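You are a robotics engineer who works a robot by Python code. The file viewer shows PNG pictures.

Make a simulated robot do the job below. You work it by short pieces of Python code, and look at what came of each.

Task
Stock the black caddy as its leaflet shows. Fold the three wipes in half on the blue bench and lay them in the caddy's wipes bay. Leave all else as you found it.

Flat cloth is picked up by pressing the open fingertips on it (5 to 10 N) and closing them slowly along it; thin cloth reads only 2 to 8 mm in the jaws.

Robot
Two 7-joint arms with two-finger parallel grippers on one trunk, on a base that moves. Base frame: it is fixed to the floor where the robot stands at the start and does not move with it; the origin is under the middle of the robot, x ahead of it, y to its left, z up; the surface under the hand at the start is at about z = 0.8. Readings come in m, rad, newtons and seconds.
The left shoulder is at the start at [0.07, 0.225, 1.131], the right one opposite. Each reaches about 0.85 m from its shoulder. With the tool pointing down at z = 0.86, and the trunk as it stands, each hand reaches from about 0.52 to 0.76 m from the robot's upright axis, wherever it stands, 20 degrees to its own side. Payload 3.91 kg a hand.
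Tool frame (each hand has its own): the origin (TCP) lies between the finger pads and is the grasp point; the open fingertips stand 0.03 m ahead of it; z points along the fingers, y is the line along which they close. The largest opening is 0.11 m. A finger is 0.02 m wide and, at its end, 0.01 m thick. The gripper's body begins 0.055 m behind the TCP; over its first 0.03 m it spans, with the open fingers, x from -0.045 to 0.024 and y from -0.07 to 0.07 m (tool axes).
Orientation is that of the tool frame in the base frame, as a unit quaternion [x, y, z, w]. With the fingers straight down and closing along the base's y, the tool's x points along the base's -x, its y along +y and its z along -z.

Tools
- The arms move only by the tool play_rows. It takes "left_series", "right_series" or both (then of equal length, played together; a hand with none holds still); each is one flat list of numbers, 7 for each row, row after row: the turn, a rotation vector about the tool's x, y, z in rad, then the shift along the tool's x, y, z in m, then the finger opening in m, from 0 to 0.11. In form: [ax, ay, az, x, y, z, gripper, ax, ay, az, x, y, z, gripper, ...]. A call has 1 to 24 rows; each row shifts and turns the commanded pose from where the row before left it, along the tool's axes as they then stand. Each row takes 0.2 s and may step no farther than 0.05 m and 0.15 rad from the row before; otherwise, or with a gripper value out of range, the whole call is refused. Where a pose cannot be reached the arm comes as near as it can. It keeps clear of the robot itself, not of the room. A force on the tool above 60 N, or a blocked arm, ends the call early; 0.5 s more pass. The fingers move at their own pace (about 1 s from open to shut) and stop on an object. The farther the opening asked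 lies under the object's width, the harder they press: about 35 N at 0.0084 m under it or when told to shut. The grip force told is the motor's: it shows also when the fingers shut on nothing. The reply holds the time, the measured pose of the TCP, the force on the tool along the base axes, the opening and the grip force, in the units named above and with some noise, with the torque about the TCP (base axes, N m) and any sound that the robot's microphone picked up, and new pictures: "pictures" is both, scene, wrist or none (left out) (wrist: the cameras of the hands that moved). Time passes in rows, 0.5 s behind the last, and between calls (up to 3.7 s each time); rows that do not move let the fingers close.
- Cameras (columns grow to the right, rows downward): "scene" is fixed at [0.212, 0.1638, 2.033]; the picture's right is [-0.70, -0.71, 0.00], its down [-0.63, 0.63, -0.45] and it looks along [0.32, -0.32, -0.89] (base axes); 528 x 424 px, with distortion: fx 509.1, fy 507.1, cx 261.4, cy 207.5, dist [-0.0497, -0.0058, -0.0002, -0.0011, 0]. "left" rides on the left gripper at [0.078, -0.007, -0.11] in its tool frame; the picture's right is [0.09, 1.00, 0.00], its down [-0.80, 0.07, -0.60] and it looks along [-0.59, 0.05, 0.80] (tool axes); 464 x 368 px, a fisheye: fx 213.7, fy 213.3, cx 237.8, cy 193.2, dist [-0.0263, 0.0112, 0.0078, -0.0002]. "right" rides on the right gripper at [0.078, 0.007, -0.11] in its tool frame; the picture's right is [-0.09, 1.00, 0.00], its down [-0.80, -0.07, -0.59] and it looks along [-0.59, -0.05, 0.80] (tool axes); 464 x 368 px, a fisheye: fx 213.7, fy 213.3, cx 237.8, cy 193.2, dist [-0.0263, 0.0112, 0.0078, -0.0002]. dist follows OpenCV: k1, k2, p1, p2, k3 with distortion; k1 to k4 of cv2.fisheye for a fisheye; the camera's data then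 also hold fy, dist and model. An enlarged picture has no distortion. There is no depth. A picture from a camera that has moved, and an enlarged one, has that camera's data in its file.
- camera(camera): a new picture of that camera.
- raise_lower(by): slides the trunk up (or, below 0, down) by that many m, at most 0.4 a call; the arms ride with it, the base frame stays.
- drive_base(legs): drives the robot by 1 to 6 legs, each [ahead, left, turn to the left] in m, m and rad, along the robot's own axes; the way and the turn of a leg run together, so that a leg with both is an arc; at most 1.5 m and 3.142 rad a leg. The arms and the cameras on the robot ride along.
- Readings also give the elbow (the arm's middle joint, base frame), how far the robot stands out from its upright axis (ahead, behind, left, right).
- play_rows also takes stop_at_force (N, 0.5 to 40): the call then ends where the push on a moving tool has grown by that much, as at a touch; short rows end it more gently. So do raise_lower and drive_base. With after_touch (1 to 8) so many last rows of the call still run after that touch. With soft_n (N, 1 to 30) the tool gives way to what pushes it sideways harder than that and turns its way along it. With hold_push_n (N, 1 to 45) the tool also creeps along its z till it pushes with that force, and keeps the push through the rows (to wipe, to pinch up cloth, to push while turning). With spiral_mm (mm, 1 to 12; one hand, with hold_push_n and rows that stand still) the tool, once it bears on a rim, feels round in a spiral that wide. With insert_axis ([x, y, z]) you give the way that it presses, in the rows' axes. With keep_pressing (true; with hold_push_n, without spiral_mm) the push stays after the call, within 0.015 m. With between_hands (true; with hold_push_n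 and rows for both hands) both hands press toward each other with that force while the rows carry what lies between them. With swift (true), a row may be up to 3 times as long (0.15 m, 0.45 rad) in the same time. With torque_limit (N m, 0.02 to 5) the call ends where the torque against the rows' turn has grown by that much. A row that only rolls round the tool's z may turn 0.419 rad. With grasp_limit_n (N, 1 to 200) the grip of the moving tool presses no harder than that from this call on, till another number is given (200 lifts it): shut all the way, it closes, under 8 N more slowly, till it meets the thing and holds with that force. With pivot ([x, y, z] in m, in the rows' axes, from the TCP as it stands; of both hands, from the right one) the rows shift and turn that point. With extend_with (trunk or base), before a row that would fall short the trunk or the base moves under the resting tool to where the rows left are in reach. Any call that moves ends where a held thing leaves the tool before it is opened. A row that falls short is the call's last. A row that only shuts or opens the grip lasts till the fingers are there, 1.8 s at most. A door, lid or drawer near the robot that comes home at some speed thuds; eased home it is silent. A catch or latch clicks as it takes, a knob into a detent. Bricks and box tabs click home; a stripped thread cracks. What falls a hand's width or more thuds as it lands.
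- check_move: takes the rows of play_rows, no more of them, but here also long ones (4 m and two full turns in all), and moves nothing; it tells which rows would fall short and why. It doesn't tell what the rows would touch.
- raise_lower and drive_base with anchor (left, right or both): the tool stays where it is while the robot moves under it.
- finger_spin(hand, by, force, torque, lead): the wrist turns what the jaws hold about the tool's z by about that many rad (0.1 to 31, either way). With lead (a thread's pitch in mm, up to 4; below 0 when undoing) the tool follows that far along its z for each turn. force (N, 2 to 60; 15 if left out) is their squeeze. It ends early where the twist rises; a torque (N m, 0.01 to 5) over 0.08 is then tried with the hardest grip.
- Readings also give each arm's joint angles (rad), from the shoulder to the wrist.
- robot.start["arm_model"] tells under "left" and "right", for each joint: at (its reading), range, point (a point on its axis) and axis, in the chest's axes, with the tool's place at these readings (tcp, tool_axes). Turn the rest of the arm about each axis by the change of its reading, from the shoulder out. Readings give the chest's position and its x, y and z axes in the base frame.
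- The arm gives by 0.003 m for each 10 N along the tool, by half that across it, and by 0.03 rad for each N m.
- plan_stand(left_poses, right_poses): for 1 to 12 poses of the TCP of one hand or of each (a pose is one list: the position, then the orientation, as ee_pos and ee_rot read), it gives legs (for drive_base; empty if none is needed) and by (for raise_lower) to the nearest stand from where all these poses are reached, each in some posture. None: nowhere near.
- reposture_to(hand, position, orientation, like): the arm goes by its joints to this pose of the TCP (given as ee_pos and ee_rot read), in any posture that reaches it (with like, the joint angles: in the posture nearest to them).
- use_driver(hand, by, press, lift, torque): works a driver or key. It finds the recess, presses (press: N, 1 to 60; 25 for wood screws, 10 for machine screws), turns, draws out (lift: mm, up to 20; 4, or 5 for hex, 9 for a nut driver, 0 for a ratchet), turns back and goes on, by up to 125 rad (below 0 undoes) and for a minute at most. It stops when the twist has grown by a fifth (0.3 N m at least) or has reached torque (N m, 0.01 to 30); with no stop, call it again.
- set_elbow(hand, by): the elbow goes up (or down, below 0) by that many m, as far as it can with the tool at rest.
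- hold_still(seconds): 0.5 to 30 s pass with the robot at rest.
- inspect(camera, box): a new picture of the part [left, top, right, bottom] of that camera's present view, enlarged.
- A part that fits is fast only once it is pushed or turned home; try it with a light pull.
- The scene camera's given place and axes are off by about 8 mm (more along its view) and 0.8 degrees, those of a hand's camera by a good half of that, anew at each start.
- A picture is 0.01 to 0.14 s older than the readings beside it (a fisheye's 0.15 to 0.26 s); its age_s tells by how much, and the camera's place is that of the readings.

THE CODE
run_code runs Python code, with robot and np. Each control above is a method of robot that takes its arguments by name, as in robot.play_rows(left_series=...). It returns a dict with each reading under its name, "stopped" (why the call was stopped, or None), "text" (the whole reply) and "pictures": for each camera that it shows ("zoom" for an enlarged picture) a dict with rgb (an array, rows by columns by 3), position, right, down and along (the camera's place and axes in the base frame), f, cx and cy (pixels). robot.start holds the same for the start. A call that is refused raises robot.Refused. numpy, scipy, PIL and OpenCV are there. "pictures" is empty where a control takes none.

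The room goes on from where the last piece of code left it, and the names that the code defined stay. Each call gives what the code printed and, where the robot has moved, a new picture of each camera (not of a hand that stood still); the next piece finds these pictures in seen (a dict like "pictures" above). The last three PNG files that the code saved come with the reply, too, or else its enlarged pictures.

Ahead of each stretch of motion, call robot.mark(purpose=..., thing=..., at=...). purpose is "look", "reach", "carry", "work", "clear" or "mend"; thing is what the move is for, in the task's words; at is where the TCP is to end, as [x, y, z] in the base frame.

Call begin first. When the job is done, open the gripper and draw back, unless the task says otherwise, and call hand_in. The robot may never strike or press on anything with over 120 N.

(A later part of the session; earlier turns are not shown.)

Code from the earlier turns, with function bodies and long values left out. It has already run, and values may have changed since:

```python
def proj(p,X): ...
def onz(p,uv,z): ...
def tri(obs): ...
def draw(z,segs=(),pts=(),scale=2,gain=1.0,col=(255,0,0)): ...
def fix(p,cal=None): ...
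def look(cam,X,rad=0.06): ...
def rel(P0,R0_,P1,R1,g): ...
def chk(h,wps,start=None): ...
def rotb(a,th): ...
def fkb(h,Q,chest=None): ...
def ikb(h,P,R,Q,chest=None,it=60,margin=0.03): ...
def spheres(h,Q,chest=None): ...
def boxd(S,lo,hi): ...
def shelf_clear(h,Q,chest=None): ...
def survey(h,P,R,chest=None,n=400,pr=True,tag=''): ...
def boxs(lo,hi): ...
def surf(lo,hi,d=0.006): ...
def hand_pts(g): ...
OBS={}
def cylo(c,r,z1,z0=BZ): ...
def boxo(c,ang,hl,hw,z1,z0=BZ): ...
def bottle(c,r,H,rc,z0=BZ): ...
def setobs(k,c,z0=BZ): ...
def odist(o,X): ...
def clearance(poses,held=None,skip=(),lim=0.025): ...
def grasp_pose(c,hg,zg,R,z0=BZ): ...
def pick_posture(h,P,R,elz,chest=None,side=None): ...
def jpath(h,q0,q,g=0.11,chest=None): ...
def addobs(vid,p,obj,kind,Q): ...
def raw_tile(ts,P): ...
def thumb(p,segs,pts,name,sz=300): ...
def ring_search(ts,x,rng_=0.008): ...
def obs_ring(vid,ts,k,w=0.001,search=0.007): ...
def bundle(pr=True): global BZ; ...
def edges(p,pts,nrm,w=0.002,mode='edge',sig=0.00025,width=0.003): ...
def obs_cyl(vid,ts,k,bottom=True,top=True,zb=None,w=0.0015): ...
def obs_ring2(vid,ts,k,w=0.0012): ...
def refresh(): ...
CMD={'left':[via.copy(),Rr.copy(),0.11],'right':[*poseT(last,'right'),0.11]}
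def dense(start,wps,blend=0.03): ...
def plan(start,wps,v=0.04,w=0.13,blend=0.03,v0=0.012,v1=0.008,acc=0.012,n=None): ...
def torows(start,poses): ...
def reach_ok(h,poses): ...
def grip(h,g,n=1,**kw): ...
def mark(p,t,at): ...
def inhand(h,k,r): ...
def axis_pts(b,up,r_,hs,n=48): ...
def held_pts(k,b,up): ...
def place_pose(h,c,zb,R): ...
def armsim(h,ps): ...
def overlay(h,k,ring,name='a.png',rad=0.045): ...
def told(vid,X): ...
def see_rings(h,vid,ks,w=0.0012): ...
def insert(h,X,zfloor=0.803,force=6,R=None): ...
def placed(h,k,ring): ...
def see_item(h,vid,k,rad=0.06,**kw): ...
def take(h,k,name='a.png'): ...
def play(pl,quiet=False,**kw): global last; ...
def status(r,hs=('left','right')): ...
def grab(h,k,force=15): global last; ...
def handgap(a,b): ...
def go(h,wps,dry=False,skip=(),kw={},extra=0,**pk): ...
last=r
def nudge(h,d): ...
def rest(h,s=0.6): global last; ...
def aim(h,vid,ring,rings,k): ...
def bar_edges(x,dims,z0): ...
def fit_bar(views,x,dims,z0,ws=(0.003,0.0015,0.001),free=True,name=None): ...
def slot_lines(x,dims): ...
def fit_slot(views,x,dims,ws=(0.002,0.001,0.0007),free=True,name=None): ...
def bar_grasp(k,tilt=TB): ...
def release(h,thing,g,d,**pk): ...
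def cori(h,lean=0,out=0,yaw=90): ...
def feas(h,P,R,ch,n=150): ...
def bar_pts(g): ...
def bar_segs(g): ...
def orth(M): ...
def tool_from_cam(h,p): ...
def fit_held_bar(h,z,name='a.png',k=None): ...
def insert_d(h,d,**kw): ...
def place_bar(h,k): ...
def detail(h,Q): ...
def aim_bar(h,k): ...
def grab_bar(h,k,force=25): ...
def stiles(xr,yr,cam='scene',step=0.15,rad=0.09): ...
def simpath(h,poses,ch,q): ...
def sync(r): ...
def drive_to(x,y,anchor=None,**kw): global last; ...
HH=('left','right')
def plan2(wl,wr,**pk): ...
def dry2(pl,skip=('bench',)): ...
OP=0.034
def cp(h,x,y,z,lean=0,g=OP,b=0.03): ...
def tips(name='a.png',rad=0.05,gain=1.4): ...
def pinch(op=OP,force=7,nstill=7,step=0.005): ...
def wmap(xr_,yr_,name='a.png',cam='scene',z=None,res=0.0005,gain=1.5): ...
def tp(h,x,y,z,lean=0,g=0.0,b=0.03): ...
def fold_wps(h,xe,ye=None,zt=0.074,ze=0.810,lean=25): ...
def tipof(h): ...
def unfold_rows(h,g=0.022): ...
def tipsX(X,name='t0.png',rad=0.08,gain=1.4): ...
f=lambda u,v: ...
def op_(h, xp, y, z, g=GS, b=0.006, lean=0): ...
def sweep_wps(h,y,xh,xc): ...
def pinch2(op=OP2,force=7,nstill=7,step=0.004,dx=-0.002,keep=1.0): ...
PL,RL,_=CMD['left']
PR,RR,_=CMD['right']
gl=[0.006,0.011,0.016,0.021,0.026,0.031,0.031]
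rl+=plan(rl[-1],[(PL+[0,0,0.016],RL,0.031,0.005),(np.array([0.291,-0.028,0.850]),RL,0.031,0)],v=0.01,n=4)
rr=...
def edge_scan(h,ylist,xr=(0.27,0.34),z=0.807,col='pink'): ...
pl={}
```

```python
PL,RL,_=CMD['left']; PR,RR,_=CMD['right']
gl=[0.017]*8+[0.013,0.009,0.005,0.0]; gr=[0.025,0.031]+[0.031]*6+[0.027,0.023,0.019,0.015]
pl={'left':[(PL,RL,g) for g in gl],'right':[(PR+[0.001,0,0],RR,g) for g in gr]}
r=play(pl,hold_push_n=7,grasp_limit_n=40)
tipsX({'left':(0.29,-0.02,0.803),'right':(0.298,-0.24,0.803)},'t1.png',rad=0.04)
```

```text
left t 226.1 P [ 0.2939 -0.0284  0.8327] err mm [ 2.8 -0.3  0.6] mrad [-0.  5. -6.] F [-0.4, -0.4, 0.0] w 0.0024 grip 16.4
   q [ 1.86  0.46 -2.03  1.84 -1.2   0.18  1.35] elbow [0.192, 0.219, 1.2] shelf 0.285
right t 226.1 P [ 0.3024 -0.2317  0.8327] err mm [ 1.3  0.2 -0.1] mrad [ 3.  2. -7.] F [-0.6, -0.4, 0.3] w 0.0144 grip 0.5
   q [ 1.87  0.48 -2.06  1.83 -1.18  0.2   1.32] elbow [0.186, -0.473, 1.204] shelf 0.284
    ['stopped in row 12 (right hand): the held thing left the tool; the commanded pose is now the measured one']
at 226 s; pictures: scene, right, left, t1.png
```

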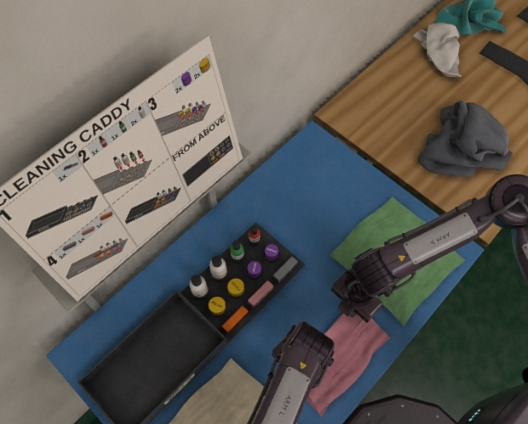

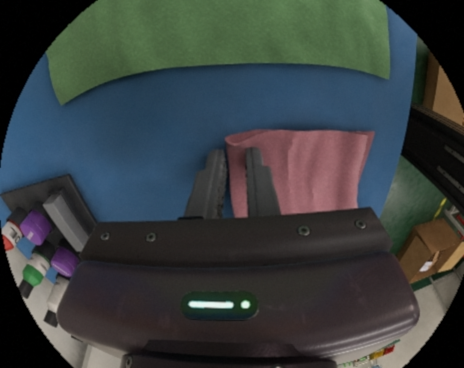

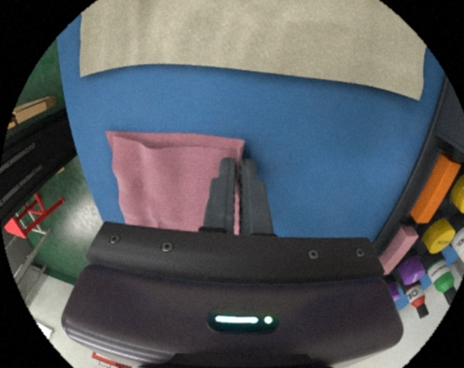

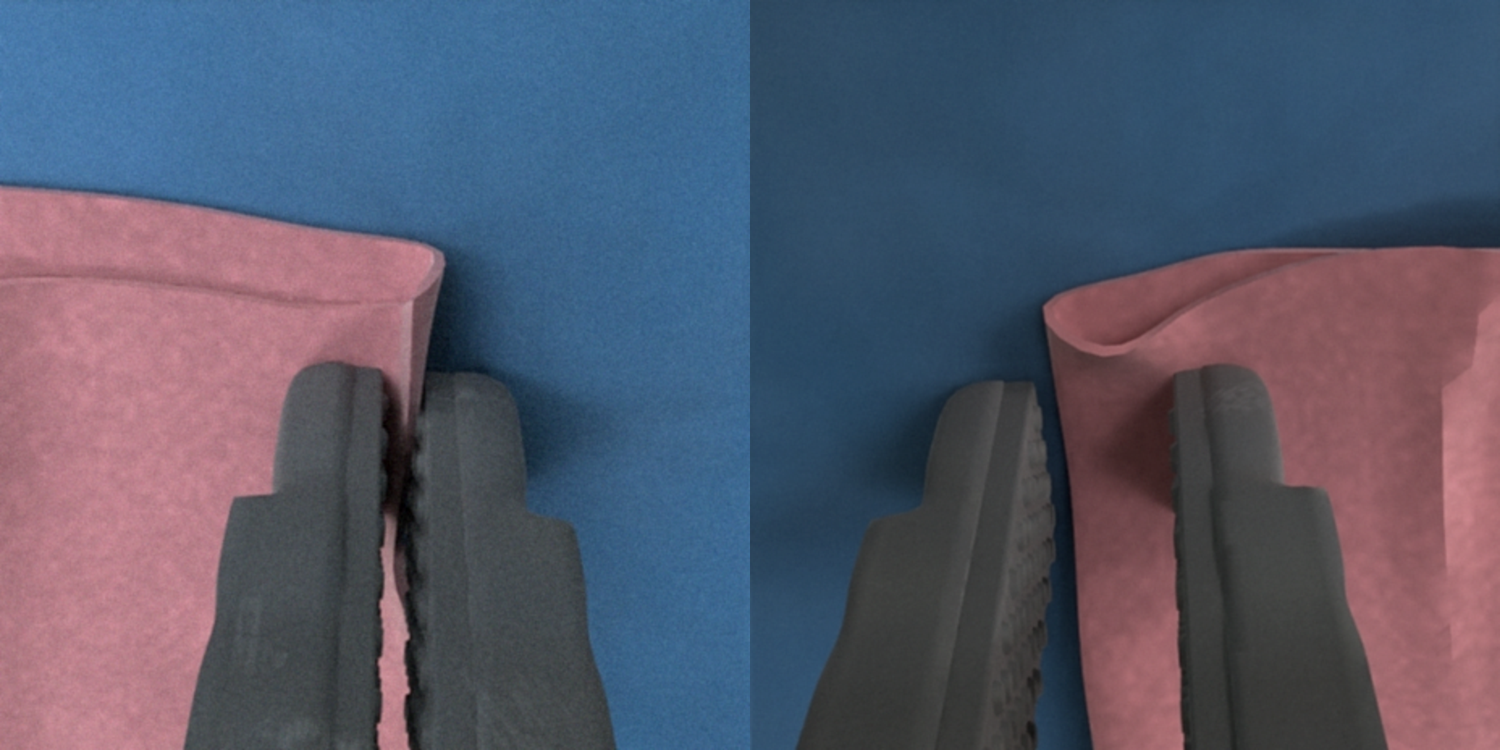

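```python
sync(last); CMD['left'][2]=0.0
PR,RR,_=CMD['right']
r=play({'right':[(PR,RR,g) for g in (0.0144,0.0144,0.0144,0.010,0.005,0.0,0.0,0.0)]},hold_push_n=5,grasp_limit_n=40)
status(last)
tipsX({'left':(0.29,-0.02,0.803),'right':(0.298,-0.24,0.803)},'t1.png',rad=0.04)
wmap((0.13,0.35),(-0.30,0.05),'w0.png',res=0.0003)
```

```text
right t 228.7 P [ 0.3004 -0.2306  0.837 ] err mm [0. 0. 0.] mrad [3. 6. 1.] F [-5.9, 0.4, 10.5] w 0.002 grip 35.0
   q [ 1.88  0.48 -2.05  1.83 -1.18  0.21  1.32] elbow [0.186, -0.473, 1.205] shelf 0.285
left t 228.7 P [ 0.2922 -0.0282  0.8326] err mm [-1.7  0.2 -0.1] mrad [ 0. -0.  3.] F [-0.8, -0.5, 1.0] w 0.0022 grip 35.4
   q [ 1.85  0.46 -2.03  1.84 -1.2   0.18  1.35] elbow [0.192, 0.219, 1.2] shelf 0.287
right t 228.7 P [ 0.3004 -0.2306  0.837 ] err mm [0. 0. 0.] mrad [3. 6. 1.] F [-5.9, 0.4, 10.5] w 0.002 grip 35.0
   q [ 1.88  0.48 -2.05  1.83 -1.18  0.21  1.32] elbow [0.186, -0.473, 1.205] shelf 0.285
at 229 s; pictures: scene, right, t1.png, w0.png
```

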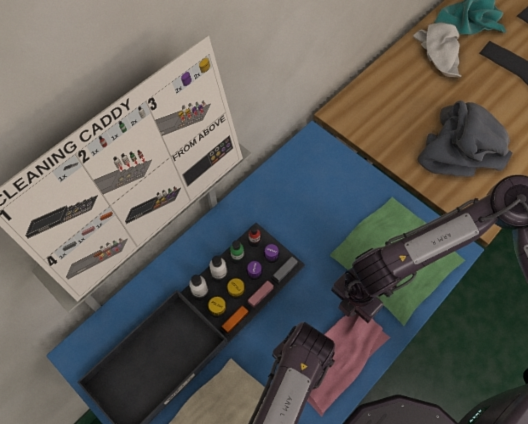

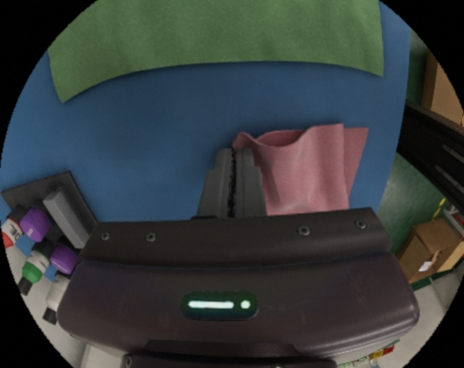

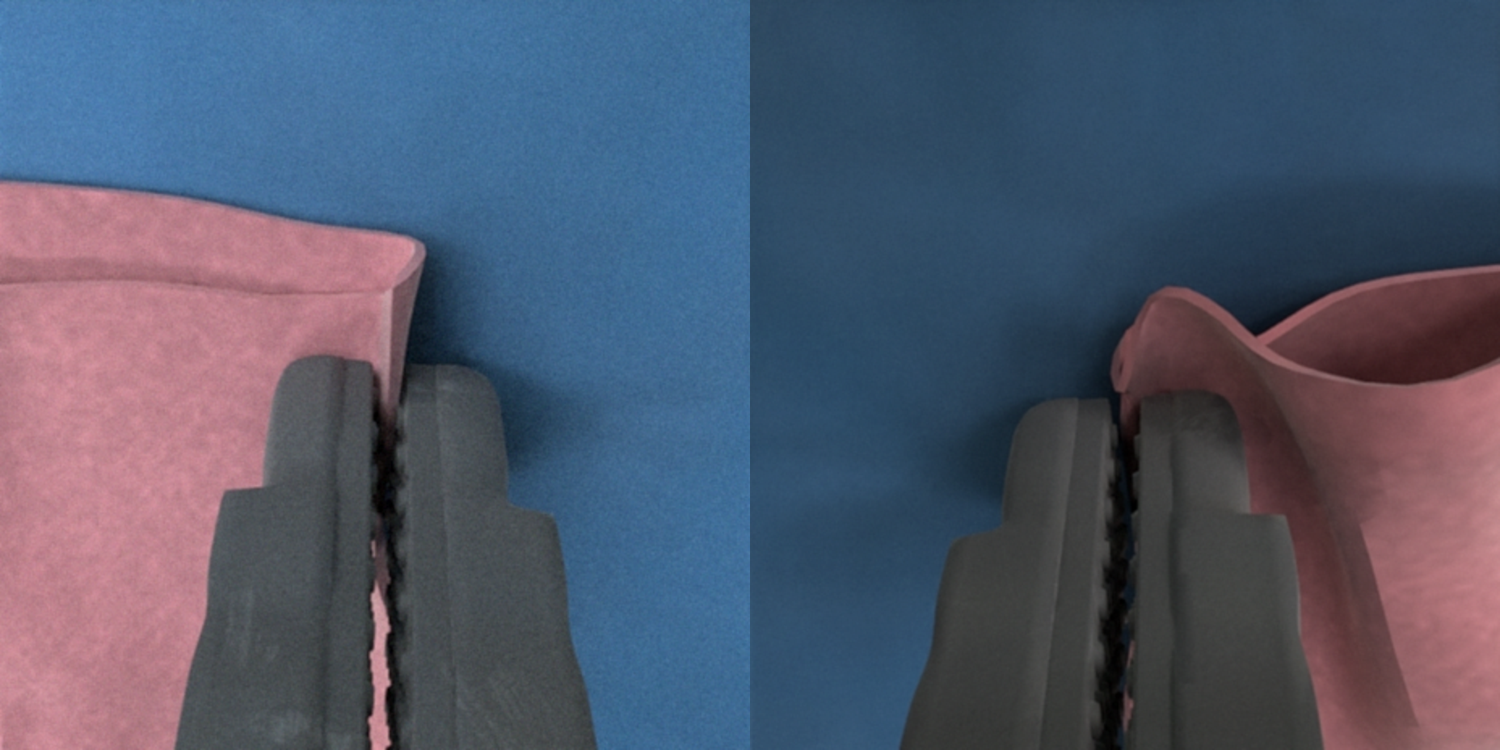

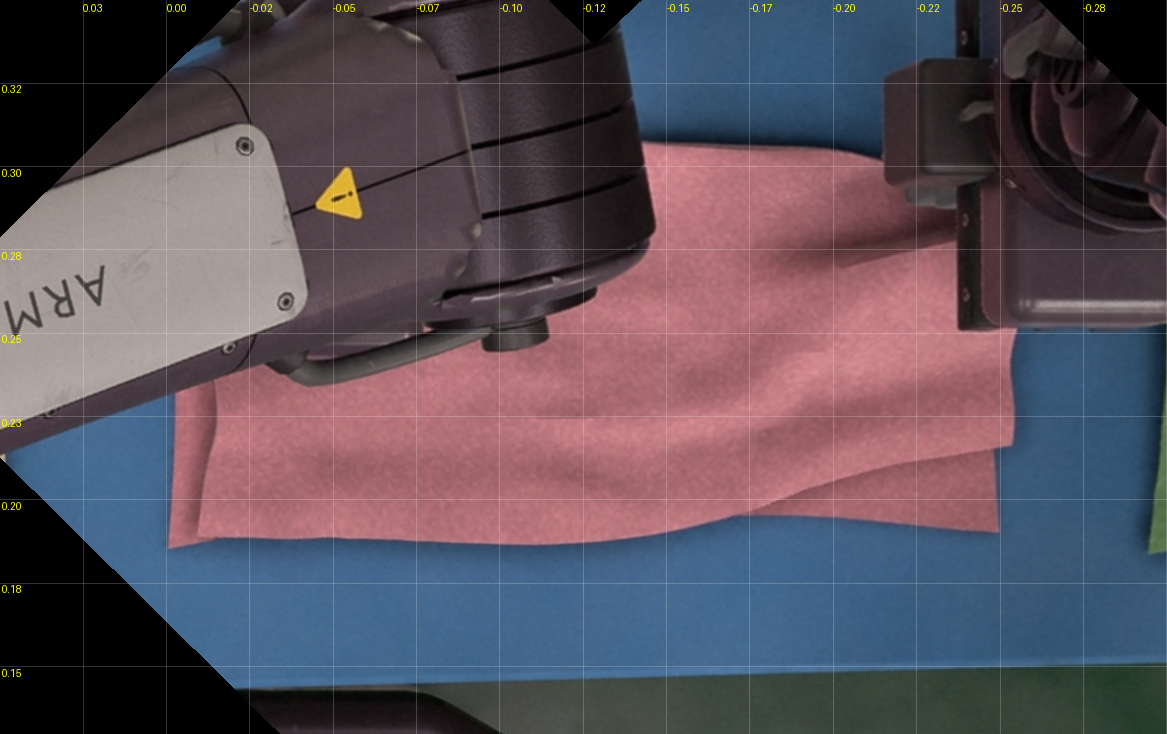

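```python
sync(last); CMD['left'][2]=0.0; CMD['right'][2]=0.0
CMD['right'][0]=CMD['right'][0]+[0.001,0,-0.003]
pl=plan2([tp('left',0.293,-0.028,0.845,0,0.0,0)],[tp('right',0.297,-0.231,0.845,0,0.0,0)],v=0.015,v0=0.006,acc=0.004,v1=0.012)
mark('carry','pink wipe',[0.30,-0.028,0.99])
r=play(pl)
tipsX({'left':(0.27,-0.02,0.825),'right':(0.275,-0.24,0.825)},'t1.png',rad=0.07)
wmap((0.13,0.35),(-0.30,0.05),'w0.png',res=0.0003)
```

```text
left t 230.2 P [ 0.2941 -0.0287  0.8745] err mm [ 1.1 -0.7 -0.5] mrad [-0. -3. -3.] F [-0.6, -1.6, -1.4] w 0.0022 grip 35.9
   q [ 1.93  0.49 -1.97  1.9  -1.26  0.22  1.38] elbow [0.182, 0.228, 1.22] shelf 0.295
right t 230.2 P [ 0.298  -0.2319  0.8743] err mm [ 1.  -0.9 -0.7] mrad [-6. -0. -6.] F [-1.5, -1.5, 1.1] w 0.002 grip 34.9
   q [ 1.95  0.52 -2.    1.9  -1.25  0.23  1.35] elbow [0.176, -0.481, 1.224] shelf 0.298
at 230 s; pictures: scene, right, left, t1.png, w0.png
```

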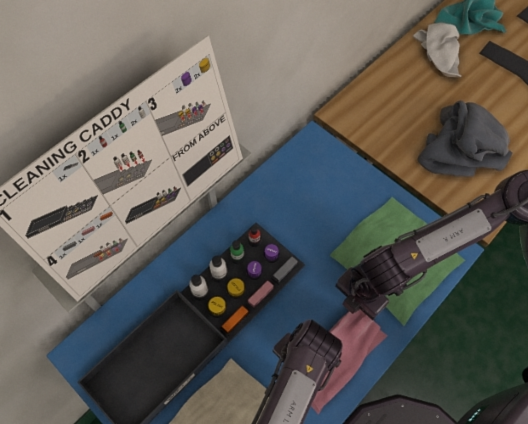

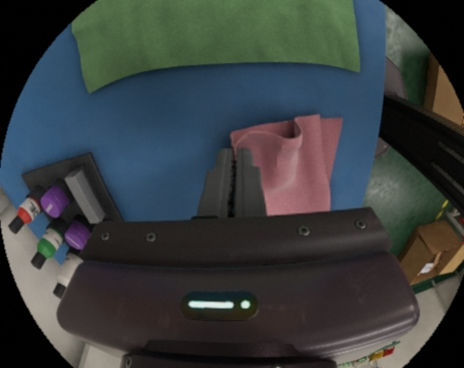

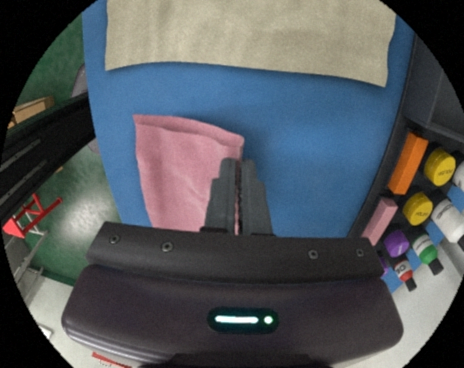

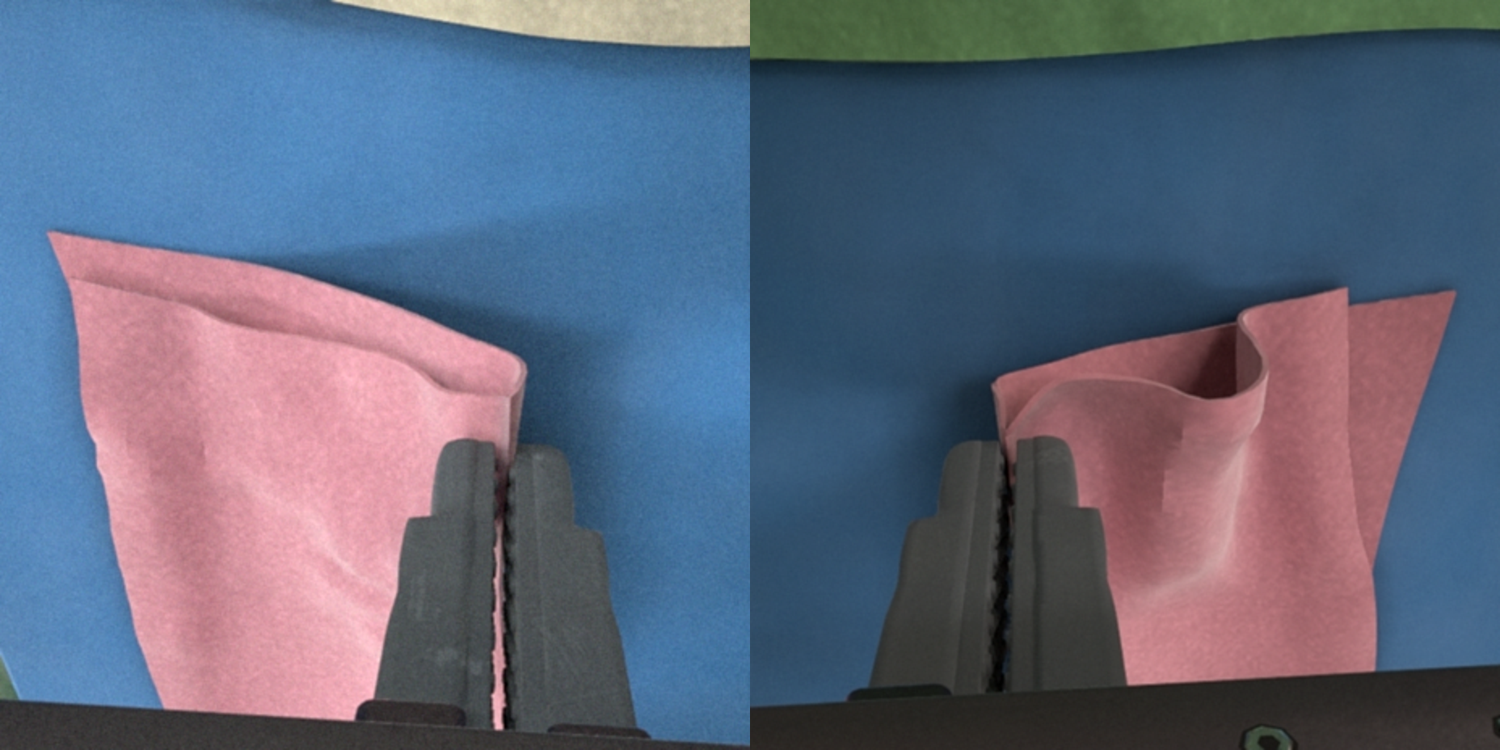

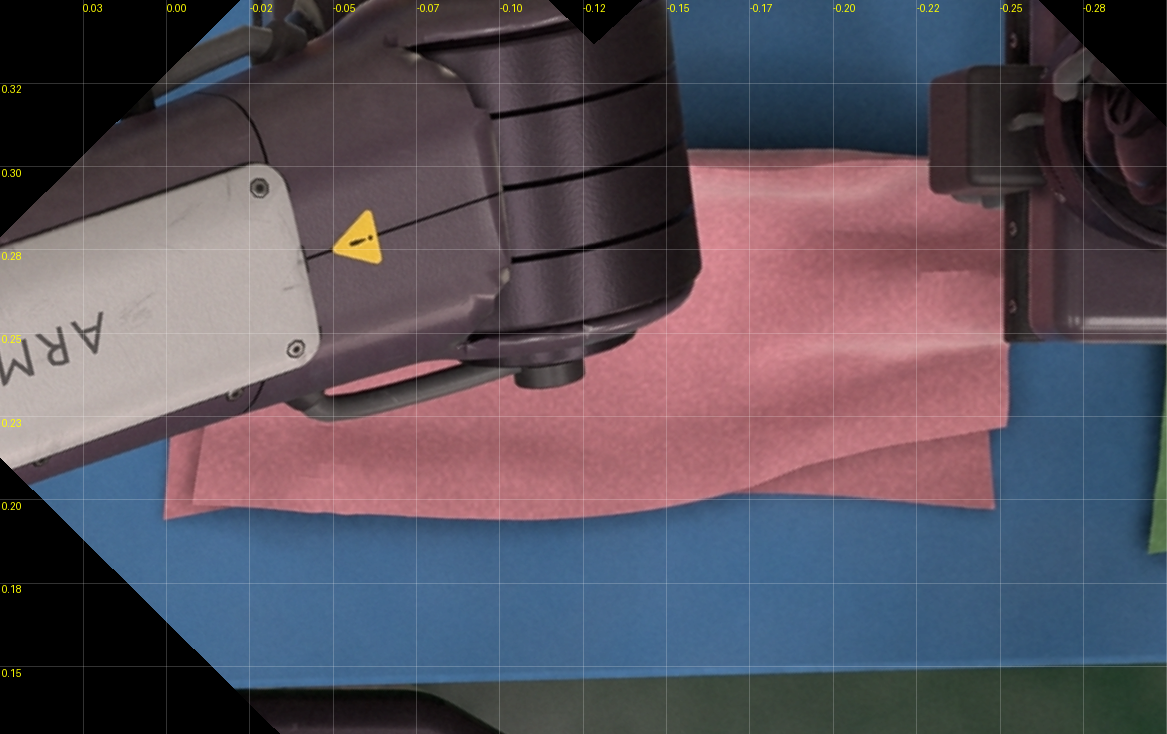

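```python
pl=plan2([tp('left',0.293,-0.028,0.925,0,0.0,0.04),tp('left',0.36,-0.027,0.972,5,0.0,0)],[tp('right',0.296,-0.231,0.925,0,0.0,0.04),tp('right',0.364,-0.231,0.972,5,0.0,0)],v=0.02,v0=0.008,acc=0.004,v1=0.008)
dry2(pl)
mark('carry','pink wipe',pl['left'][-1][0])
r=play(pl)
tipsX({'left':(0.36,-0.02,0.92),'right':(0.364,-0.24,0.92)},'t1.png',rad=0.1)
z=look('scene',np.array([0.36,-0.13,0.92]),0.17); draw(z,gain=1.5).save('s.png')
```

```text
12 rows; every row is in reach gap 0.109
   left {}
   sim: shelf 0.244 err 0.0 end q [ 2.14  0.42 -1.91  1.65 -1.41  0.43  1.19] elbow z min 1.22
   right {}
   sim: shelf 0.244 err 0.0 end q [ 2.16  0.45 -1.94  1.66 -1.39  0.44  1.16] elbow z min 1.23
left t 232.9 P [ 0.3586 -0.0278  1.0018] err mm [ 1.2 -0.8 -0.1] mrad [ 0.  2. -4.] F [-0.2, -1.2, -0.9] w 0.0022 grip 35.1
   q [ 2.28  0.38 -2.08  1.7  -1.25  0.54  1.25] elbow [0.146, 0.198, 1.31] shelf 0.248
right t 232.9 P [ 0.3617 -0.2319  1.0012] err mm [ 0.3 -0.9 -0.7] mrad [-4. -2. -4.] F [-1.6, 1.3, -0.5] w 0.002 grip 34.9
   q [ 2.26  0.42 -2.06  1.7  -1.28  0.51  1.22] elbow [0.146, -0.454, 1.303] shelf 0.249
at 234 s; pictures: scene, right, left, t1.png, s.png
```

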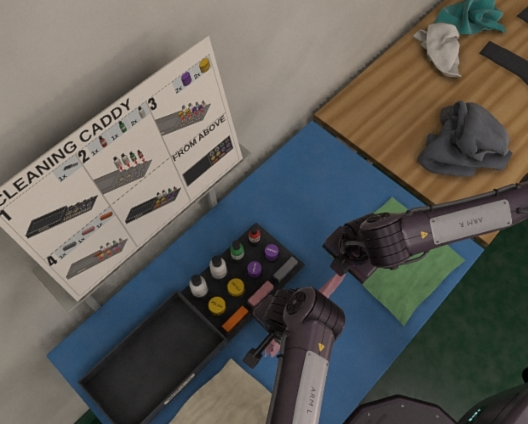

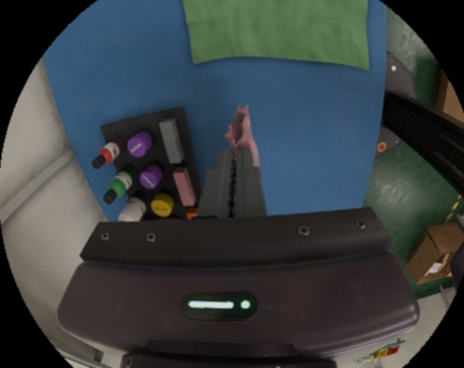

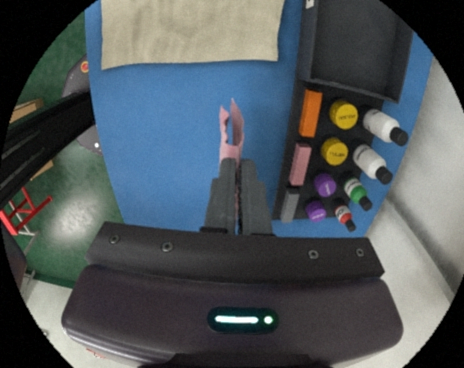

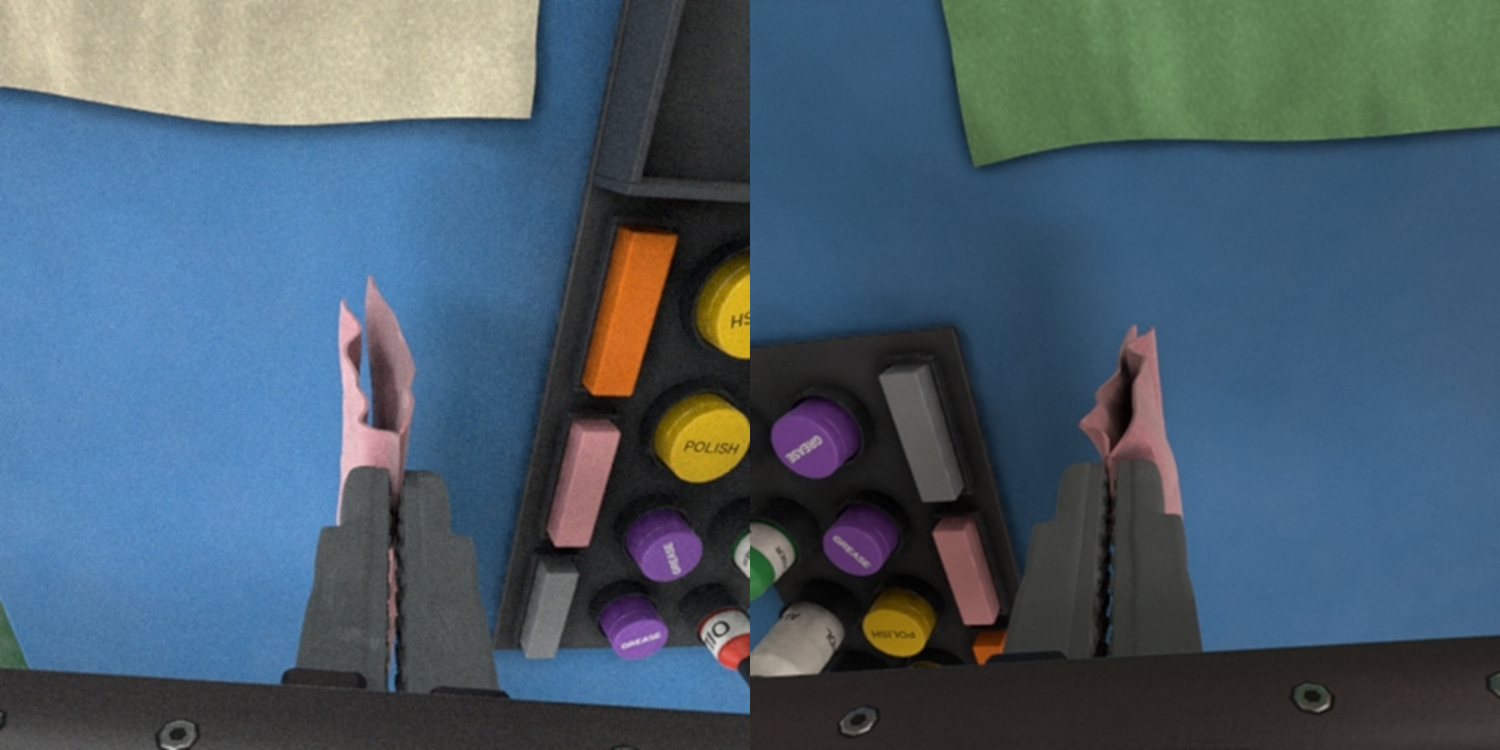

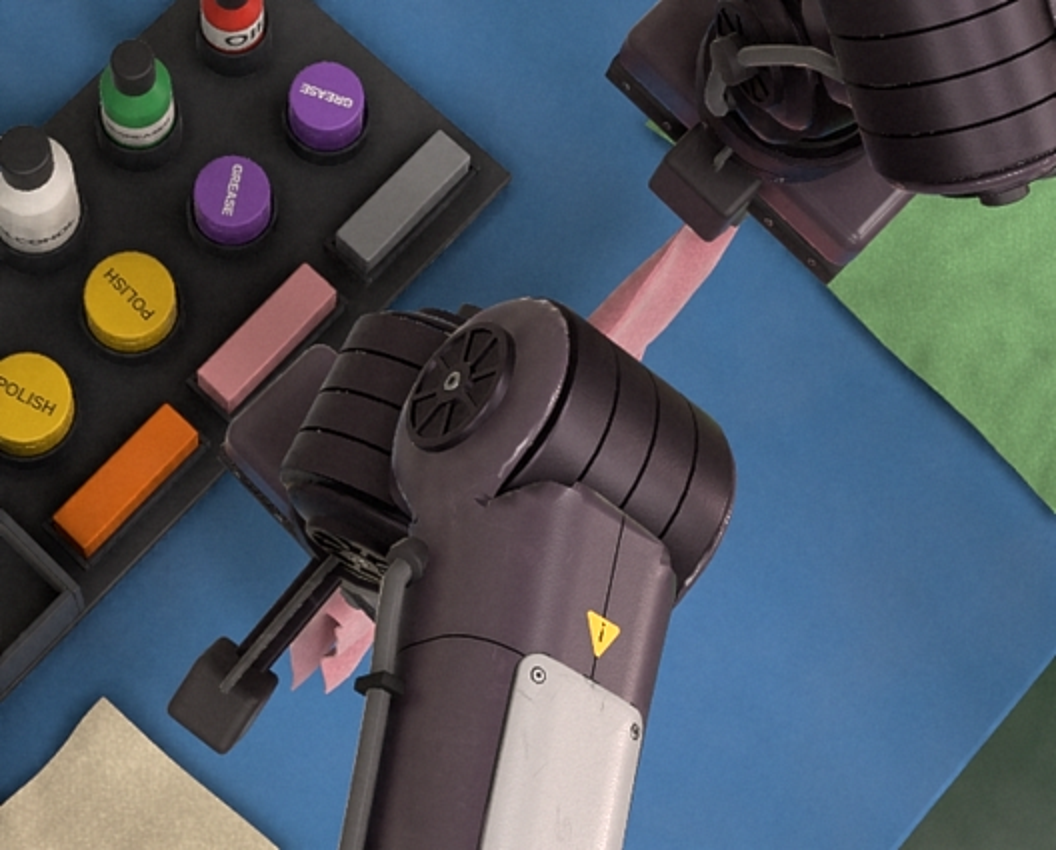

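```python
Lk=fix(look('left',np.array([0.36,-0.02,0.92]),0.1)); Sz=fix(z); k=Lk['rgb'].shape[0]/750
print(tri([(Lk,(370*k,277*k)),(Sz,f(293,688))])); print(tri([(Lk,(343*k,301*k)),(Sz,f(327,692))]))
mark('carry','pink wipe',CMD['left'][0]+[0,0.317,0])
r=drive_to(-0.1455,0.199)
tipsX({'left':(0.42,0.28,0.88),'right':(0.42,0.10,0.88)},'t1.png',rad=0.14)
```

```text
(array([0.3576, 0.0075, 0.8857]), [array([1.5, 2.3]), array([-0.2,  1.8])])
(array([ 0.349 , -0.0034,  0.8721]), [array([1. , 1.3]), array([-0.1,  1.1])])
left t 237.2 P [0.3586 0.2899 1.0017] err mm [0. 0. 0.] mrad [0. 0. 0.] F [-0.5, -1.2, -1.0] w 0.0022 grip 34.9
   q [ 2.28  0.39 -2.08  1.7  -1.24  0.53  1.26] elbow [0.147, 0.518, 1.31] shelf 0.242
right t 237.2 P [0.361  0.0855 1.001 ] err mm [0. 0. 0.] mrad [0. 0. 0.] F [-0.2, -0.4, 0.9] w 0.002 grip 35.3
   q [ 2.26  0.42 -2.06  1.7  -1.28  0.5   1.22] elbow [0.144, -0.135, 1.303] shelf 0.242
base [-0.1463, 0.1979, -0.001] chest [-0.1417, 0.1959, 1.1309] [0.56, 0.26, 0.39, 0.41]
at 237 s; pictures: scene, right, left, t1.png
```

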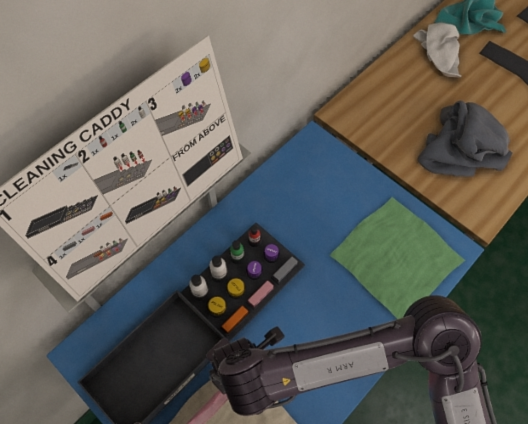

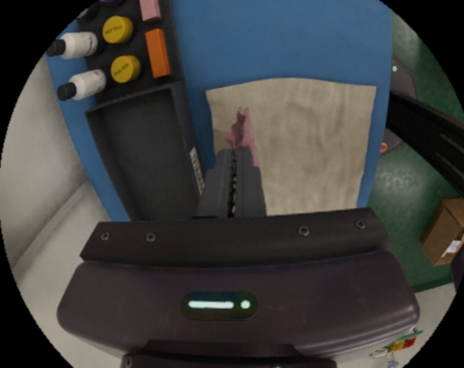

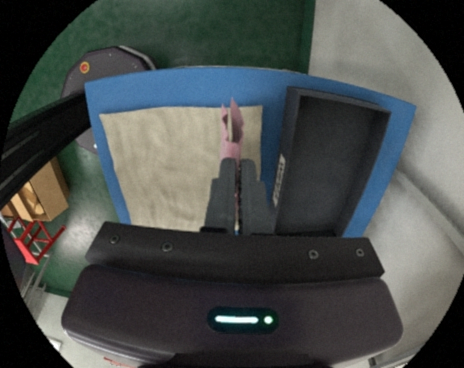

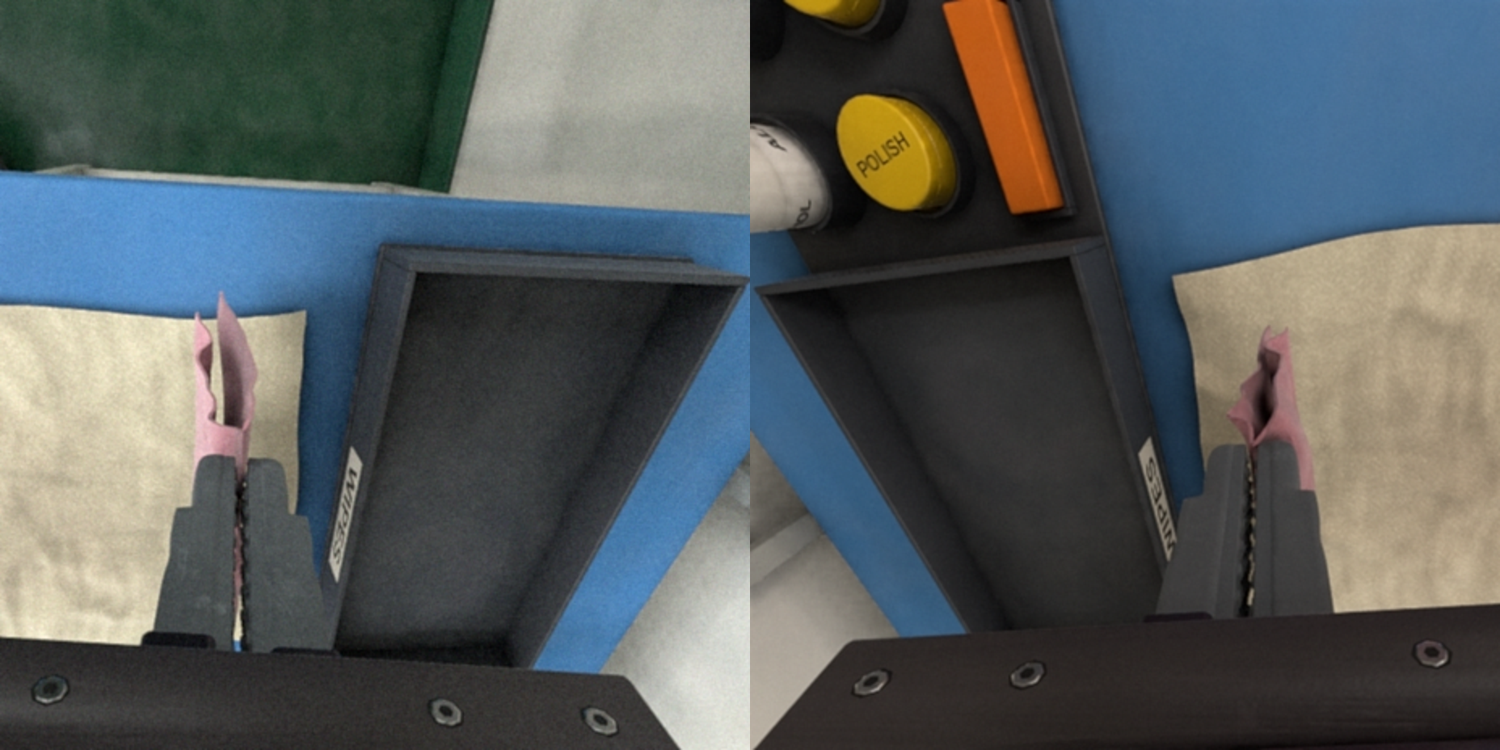

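```python
Lk=fix(look('left',np.array([0.42,0.28,0.88]),0.14)); Rk=fix(look('right',np.array([0.42,0.10,0.88]),0.14)); k=464/750
print(onz(Lk,[(414*k,272*k),(745*k,287*k)],0.843).round(4)); print(onz(Rk,[((1069-750)*k,255*k),((766-750)*k,295*k)],0.843).round(4))
def lay_wps(h,y,x0,xe,ze,L=0.115,lean=15,l0=14):
    zf=ze-0.004
    return [tp(h,x0-0.002,y,max(0.972,zf+L+0.03),l0,0.0,0.025),tp(h,x0+0.002,y,zf+L+0.004,l0,0.0,0.012),tp(h,x0+0.035,y,zf+L-0.022,(l0+lean)/2,0.0,0.02),tp(h,xe-0.022,y,zf+0.034,lean,0.0,0.02),tp(h,xe,y,ze,lean,0.0,0)]
for lean in (10,15,20,25):
    pl=plan2(lay_wps('left',0.2905,0.473,0.585,0.814,lean=lean),lay_wps('right',0.0865,0.478,0.590,0.814,lean=lean),v=0.02,v0=0.008,acc=0.004,v1=0.008)
    print(lean); dry2(pl)
print(list(OBS) if isinstance(OBS,dict) else len(OBS))
```

```text
[[0.4498 0.3315 0.843 ]
 [0.6187 0.3357 0.843 ]]
[[0.4575 0.0377 0.843 ]
 [0.6201 0.0423 0.843 ]]
10
19 rows; left hand would fall short: row 17, 18, 19 (row 17: joint 3 at its end (1 is at the shoulder); short by 0.008 m and 0.0 rad; another posture of the arm reaches the last pose; with extend_with the robot looks for a place from which the rows are in reach)
right hand would fall short: row 16, 17, 18, 19 (row 16: joint 3 at its end (1 is at the shoulder); short by 0.006 m and 0.0 rad; another posture of the arm reaches the last pose; with extend_with the robot looks for a place from which the rows are in reach) gap 0.110
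   left {}
   sim: shelf 0.073 err 0.0214 end q [ 1.57 -0.22 -2.54  0.24 -1.    0.84  0.83] elbow z min 1.11
   right {}
   sim: shelf 0.067 err 0.0282 end q [ 1.5  -0.25 -2.54  0.06 -1.07  0.88  0.69] elbow z min 1.09
15
19 rows; every row is in reach gap 0.110
   left {}
   sim: shelf 0.089 err 0.0 end q [ 1.67 -0.13 -2.49  0.51 -0.88  0.64  0.95] elbow z min 1.15
   right {}
   sim: shelf 0.084 err 0.0 end q [ 1.64 -0.13 -2.5   0.43 -0.89  0.67  0.89] elbow z min 1.14
20
19 rows; every row is in reach gap 0.110
   left {}
   sim: shelf 0.108 err 0.0 end q [ 1.74 -0.02 -2.37  0.74 -0.84  0.41  1.  ] elbow z min 1.17
   right {}
   sim: shelf 0.102 err 0.0 end q [ 1.72 -0.   -2.35  0.69 -0.86  0.41  0.93] elbow z min 1.16
25
19 rows; every row is in reach gap 0.110
   left {}
   sim: shelf 0.126 err 0.0 end q [ 1.77  0.06 -2.34  0.91 -0.79  0.24  1.05] elbow z min 1.18
   right {}
   sim: shelf 0.121 err 0.0 end q [ 1.75  0.08 -2.31  0.87 -0.81  0.24  0.98] elbow z min 1.17
['ringW1', 'ringW2', 'ringG', 'ringR', 'ringY1', 'ringY2', 'ringP1', 'ringP2', 'slotorange', 'slotpink', 'slotgrey', 'bay', 'bench', 'wall', 'shelf', 'red', 'green', 'w1', 'wood', 'w2', 'y1', 'y2c', 'p1', 'p2', 'orange', 'plate', 'pink', 'grey']
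at 237 s; pictures: scene, 910_zoom.png, 912_zoom.png
```

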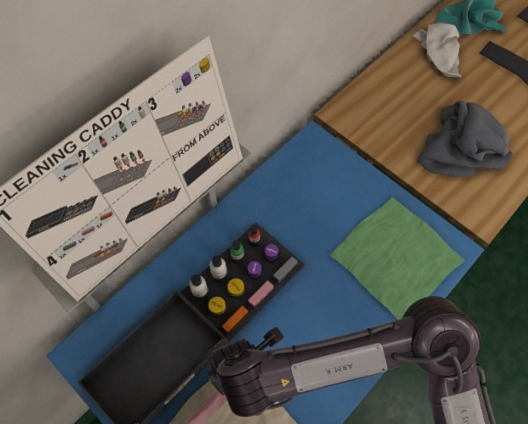

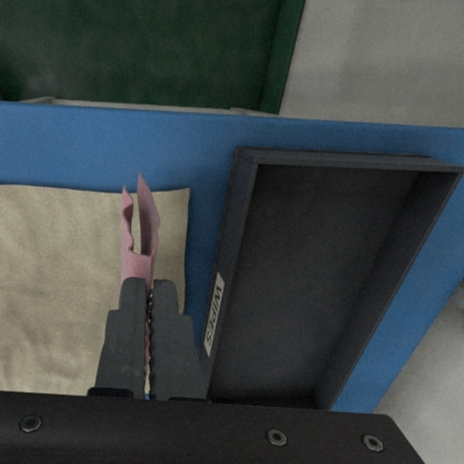

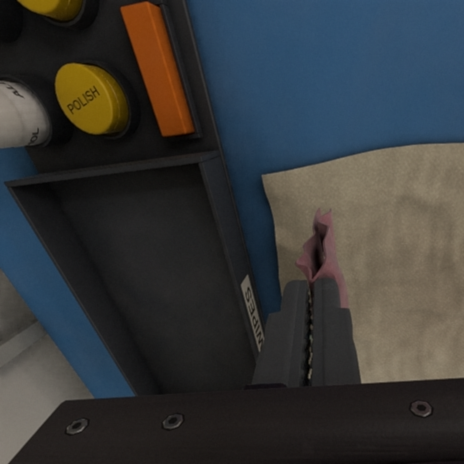

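```python
pl=plan2(lay_wps('left',0.2855,0.476,0.584,0.814,lean=18),lay_wps('right',0.081,0.482,0.589,0.814,lean=18),v=0.018,v0=0.008,acc=0.004,v1=0.008)
dry2(pl)
mark('carry','pink wipe',pl['left'][-1][0])
r=play(pl)
tipsX({'left':(0.54,0.29,0.81),'right':(0.545,0.08,0.81)},'t1.png',rad=0.1,gain=1.8)
wmap((0.42,0.66),(0.0,0.37),'w0.png',res=0.0004,z=0.81)
```

```text
20 rows; every row is in reach gap 0.110
   left {}
   sim: shelf 0.1 err 0.0 end q [ 1.72 -0.06 -2.4   0.66 -0.86  0.49  0.98] elbow z min 1.16
   right {}
   sim: shelf 0.096 err 0.0 end q [ 1.7  -0.03 -2.38  0.63 -0.88  0.48  0.91] elbow z min 1.16
left t 241.8 P [0.5764 0.2857 0.8454] err mm [1.7 0.2 2.9] mrad [-4. -5. -1.] F [-0.7, -2.6, 5.8] w 0.0022 grip 35.2
   q [ 1.68 -0.03 -2.21  0.62 -1.    0.36  0.83] elbow [0.223, 0.398, 1.152] shelf 0.099
right t 241.8 P [0.5828 0.0832 0.8466] err mm [3.1 2.2 4.1] mrad [ -5. -10.  -2.] F [0.5, -1.7, 6.7] w 0.002 grip 34.6
   q [ 1.67 -0.01 -2.2   0.58 -1.    0.36  0.77] elbow [0.222, -0.009, 1.148] shelf 0.092
at 242 s; pictures: scene, right, left, t1.png, w0.png
```

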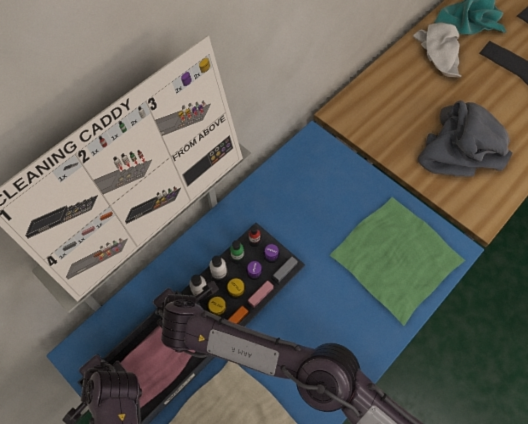

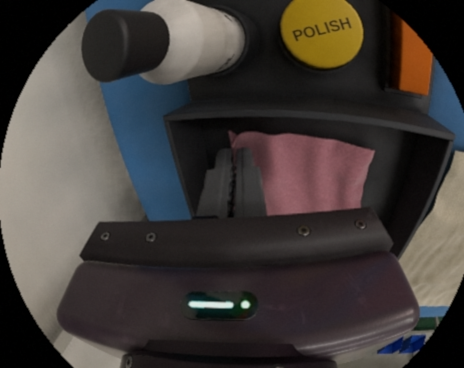

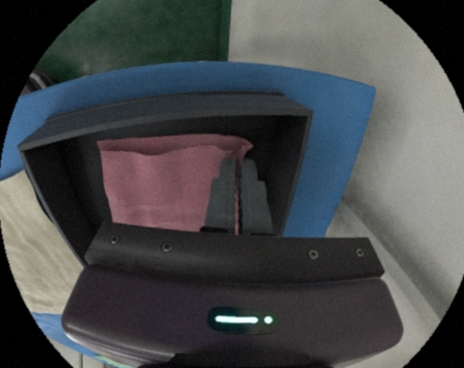

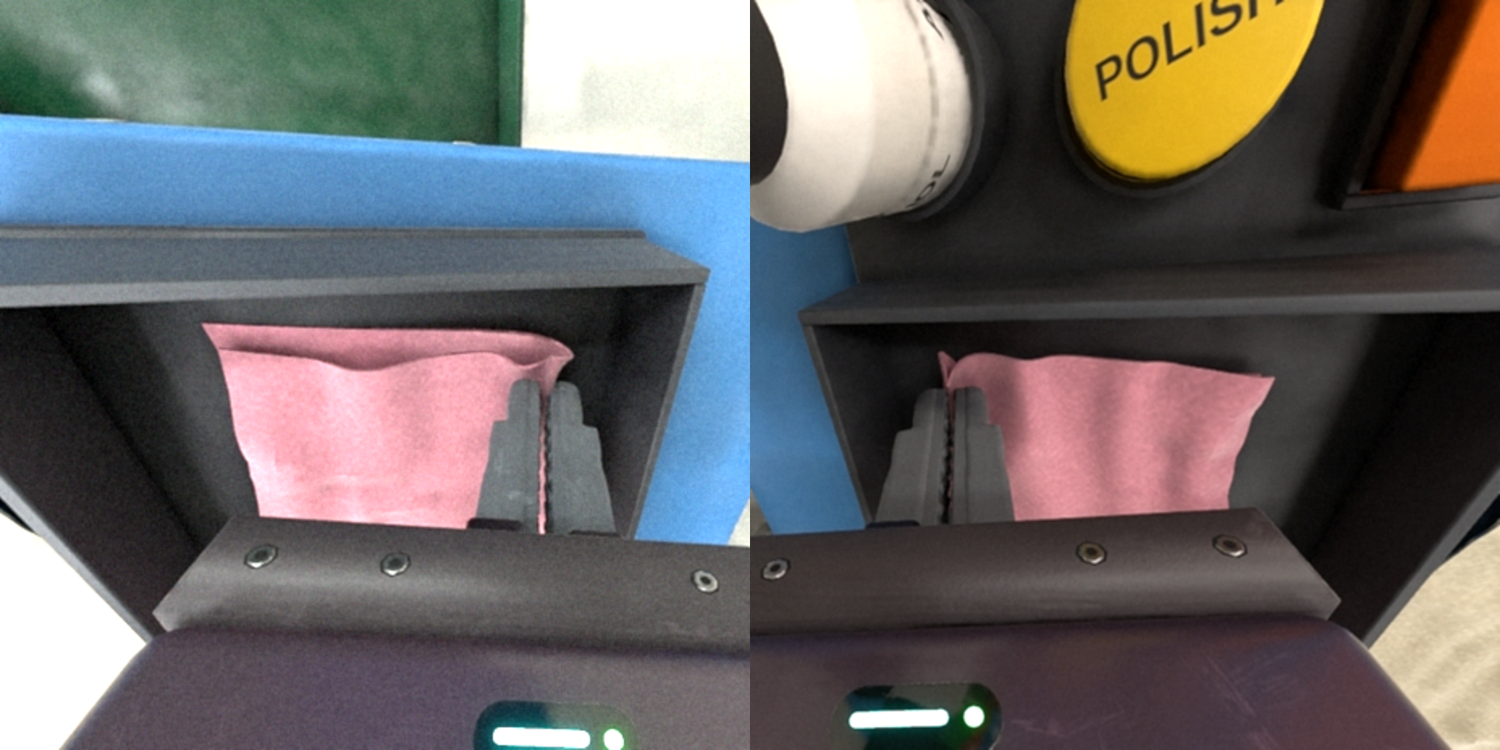

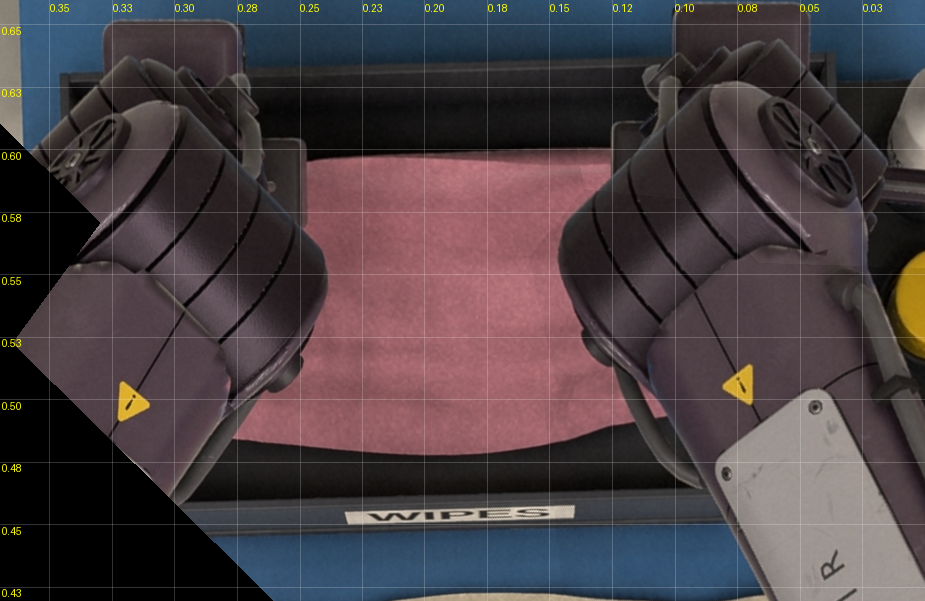

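```python
print('beige corners',onz(Lk,[(305*k,311*k)],0.803).round(4),onz(Rk,[((1172-750)*k,276*k)],0.803).round(4))
def bay_release(h,g=0.014,lean=18):
    x,y,z=tipof(h)
    return [tp(h,x,y,z+0.005,lean,0.0)[:3],tp(h,x,y,z+0.007,lean,g)[:3],tp(h,x,y,z+0.008,lean,g)[:3],tp(h,x+0.003,y,z+0.012,lean,g)[:3],tp(h,x+0.005,y,z+0.022,lean,g)[:3]]
pl={}
for h,xe,y in (('left',0.412,0.270),('right',0.421,0.089)):
    a=bay_release(h); x,y0,z=tipof(h); xt=xe-0.007-OP/2
    pl[h]=a+plan(a[-1],[tp(h,x,y0,0.875,18,0.016,0.03),tp(h,xt+0.015,y,0.875,2,OP,0.03),tp(h,xt,y,0.825,0,OP,0)],v=0.035,v0=0.012,n=11)
dry2(pl)
mark('clear','pink wipe',pl['left'][6][0]); 
r=play({h:pl[h][:7] for h in HH})
tipsX({'left':(0.54,0.29,0.81),'right':(0.545,0.08,0.81)},'t1.png',rad=0.1,gain=1.8)
```

```text
beige corners [[0.4107 0.3023 0.803 ]] [[0.4222 0.0545 0.803 ]]
16 rows; every row is in reach gap 0.087
   left {('hand', 'bay'): (0.0091, 4)}
   sim: shelf 0.074 err 0.0 end q [ 1.81  0.28 -1.98  1.4  -1.27  0.28  1.13] elbow z min 1.15
   right {('hand', 'bay'): (0.0094, 4)}
   sim: shelf 0.069 err 0.0 end q [ 1.81  0.36 -1.99  1.4  -1.28  0.28  1.03] elbow z min 1.15
left t 244.8 P [0.5661 0.2856 0.8992] err mm [-0.1  0.9 -0.4] mrad [-5.  0. -4.] F [0.6, -0.2, -0.2] w 0.0172 grip 0.0
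   q [ 1.8   0.03 -2.14  0.75 -1.09  0.35  0.83] elbow [0.219, 0.415, 1.188] shelf 0.078
right t 244.8 P [0.5717 0.0828 0.8998] err mm [-0.2  1.4  0.5] mrad [-4.  0.  1.] F [-0.6, -0.7, 0.4] w 0.017 grip 0.1
   q [ 1.79  0.06 -2.14  0.72 -1.1   0.35  0.77] elbow [0.218, -0.028, 1.185] shelf 0.072
at 245 s; pictures: scene, right, left, t1.png
```

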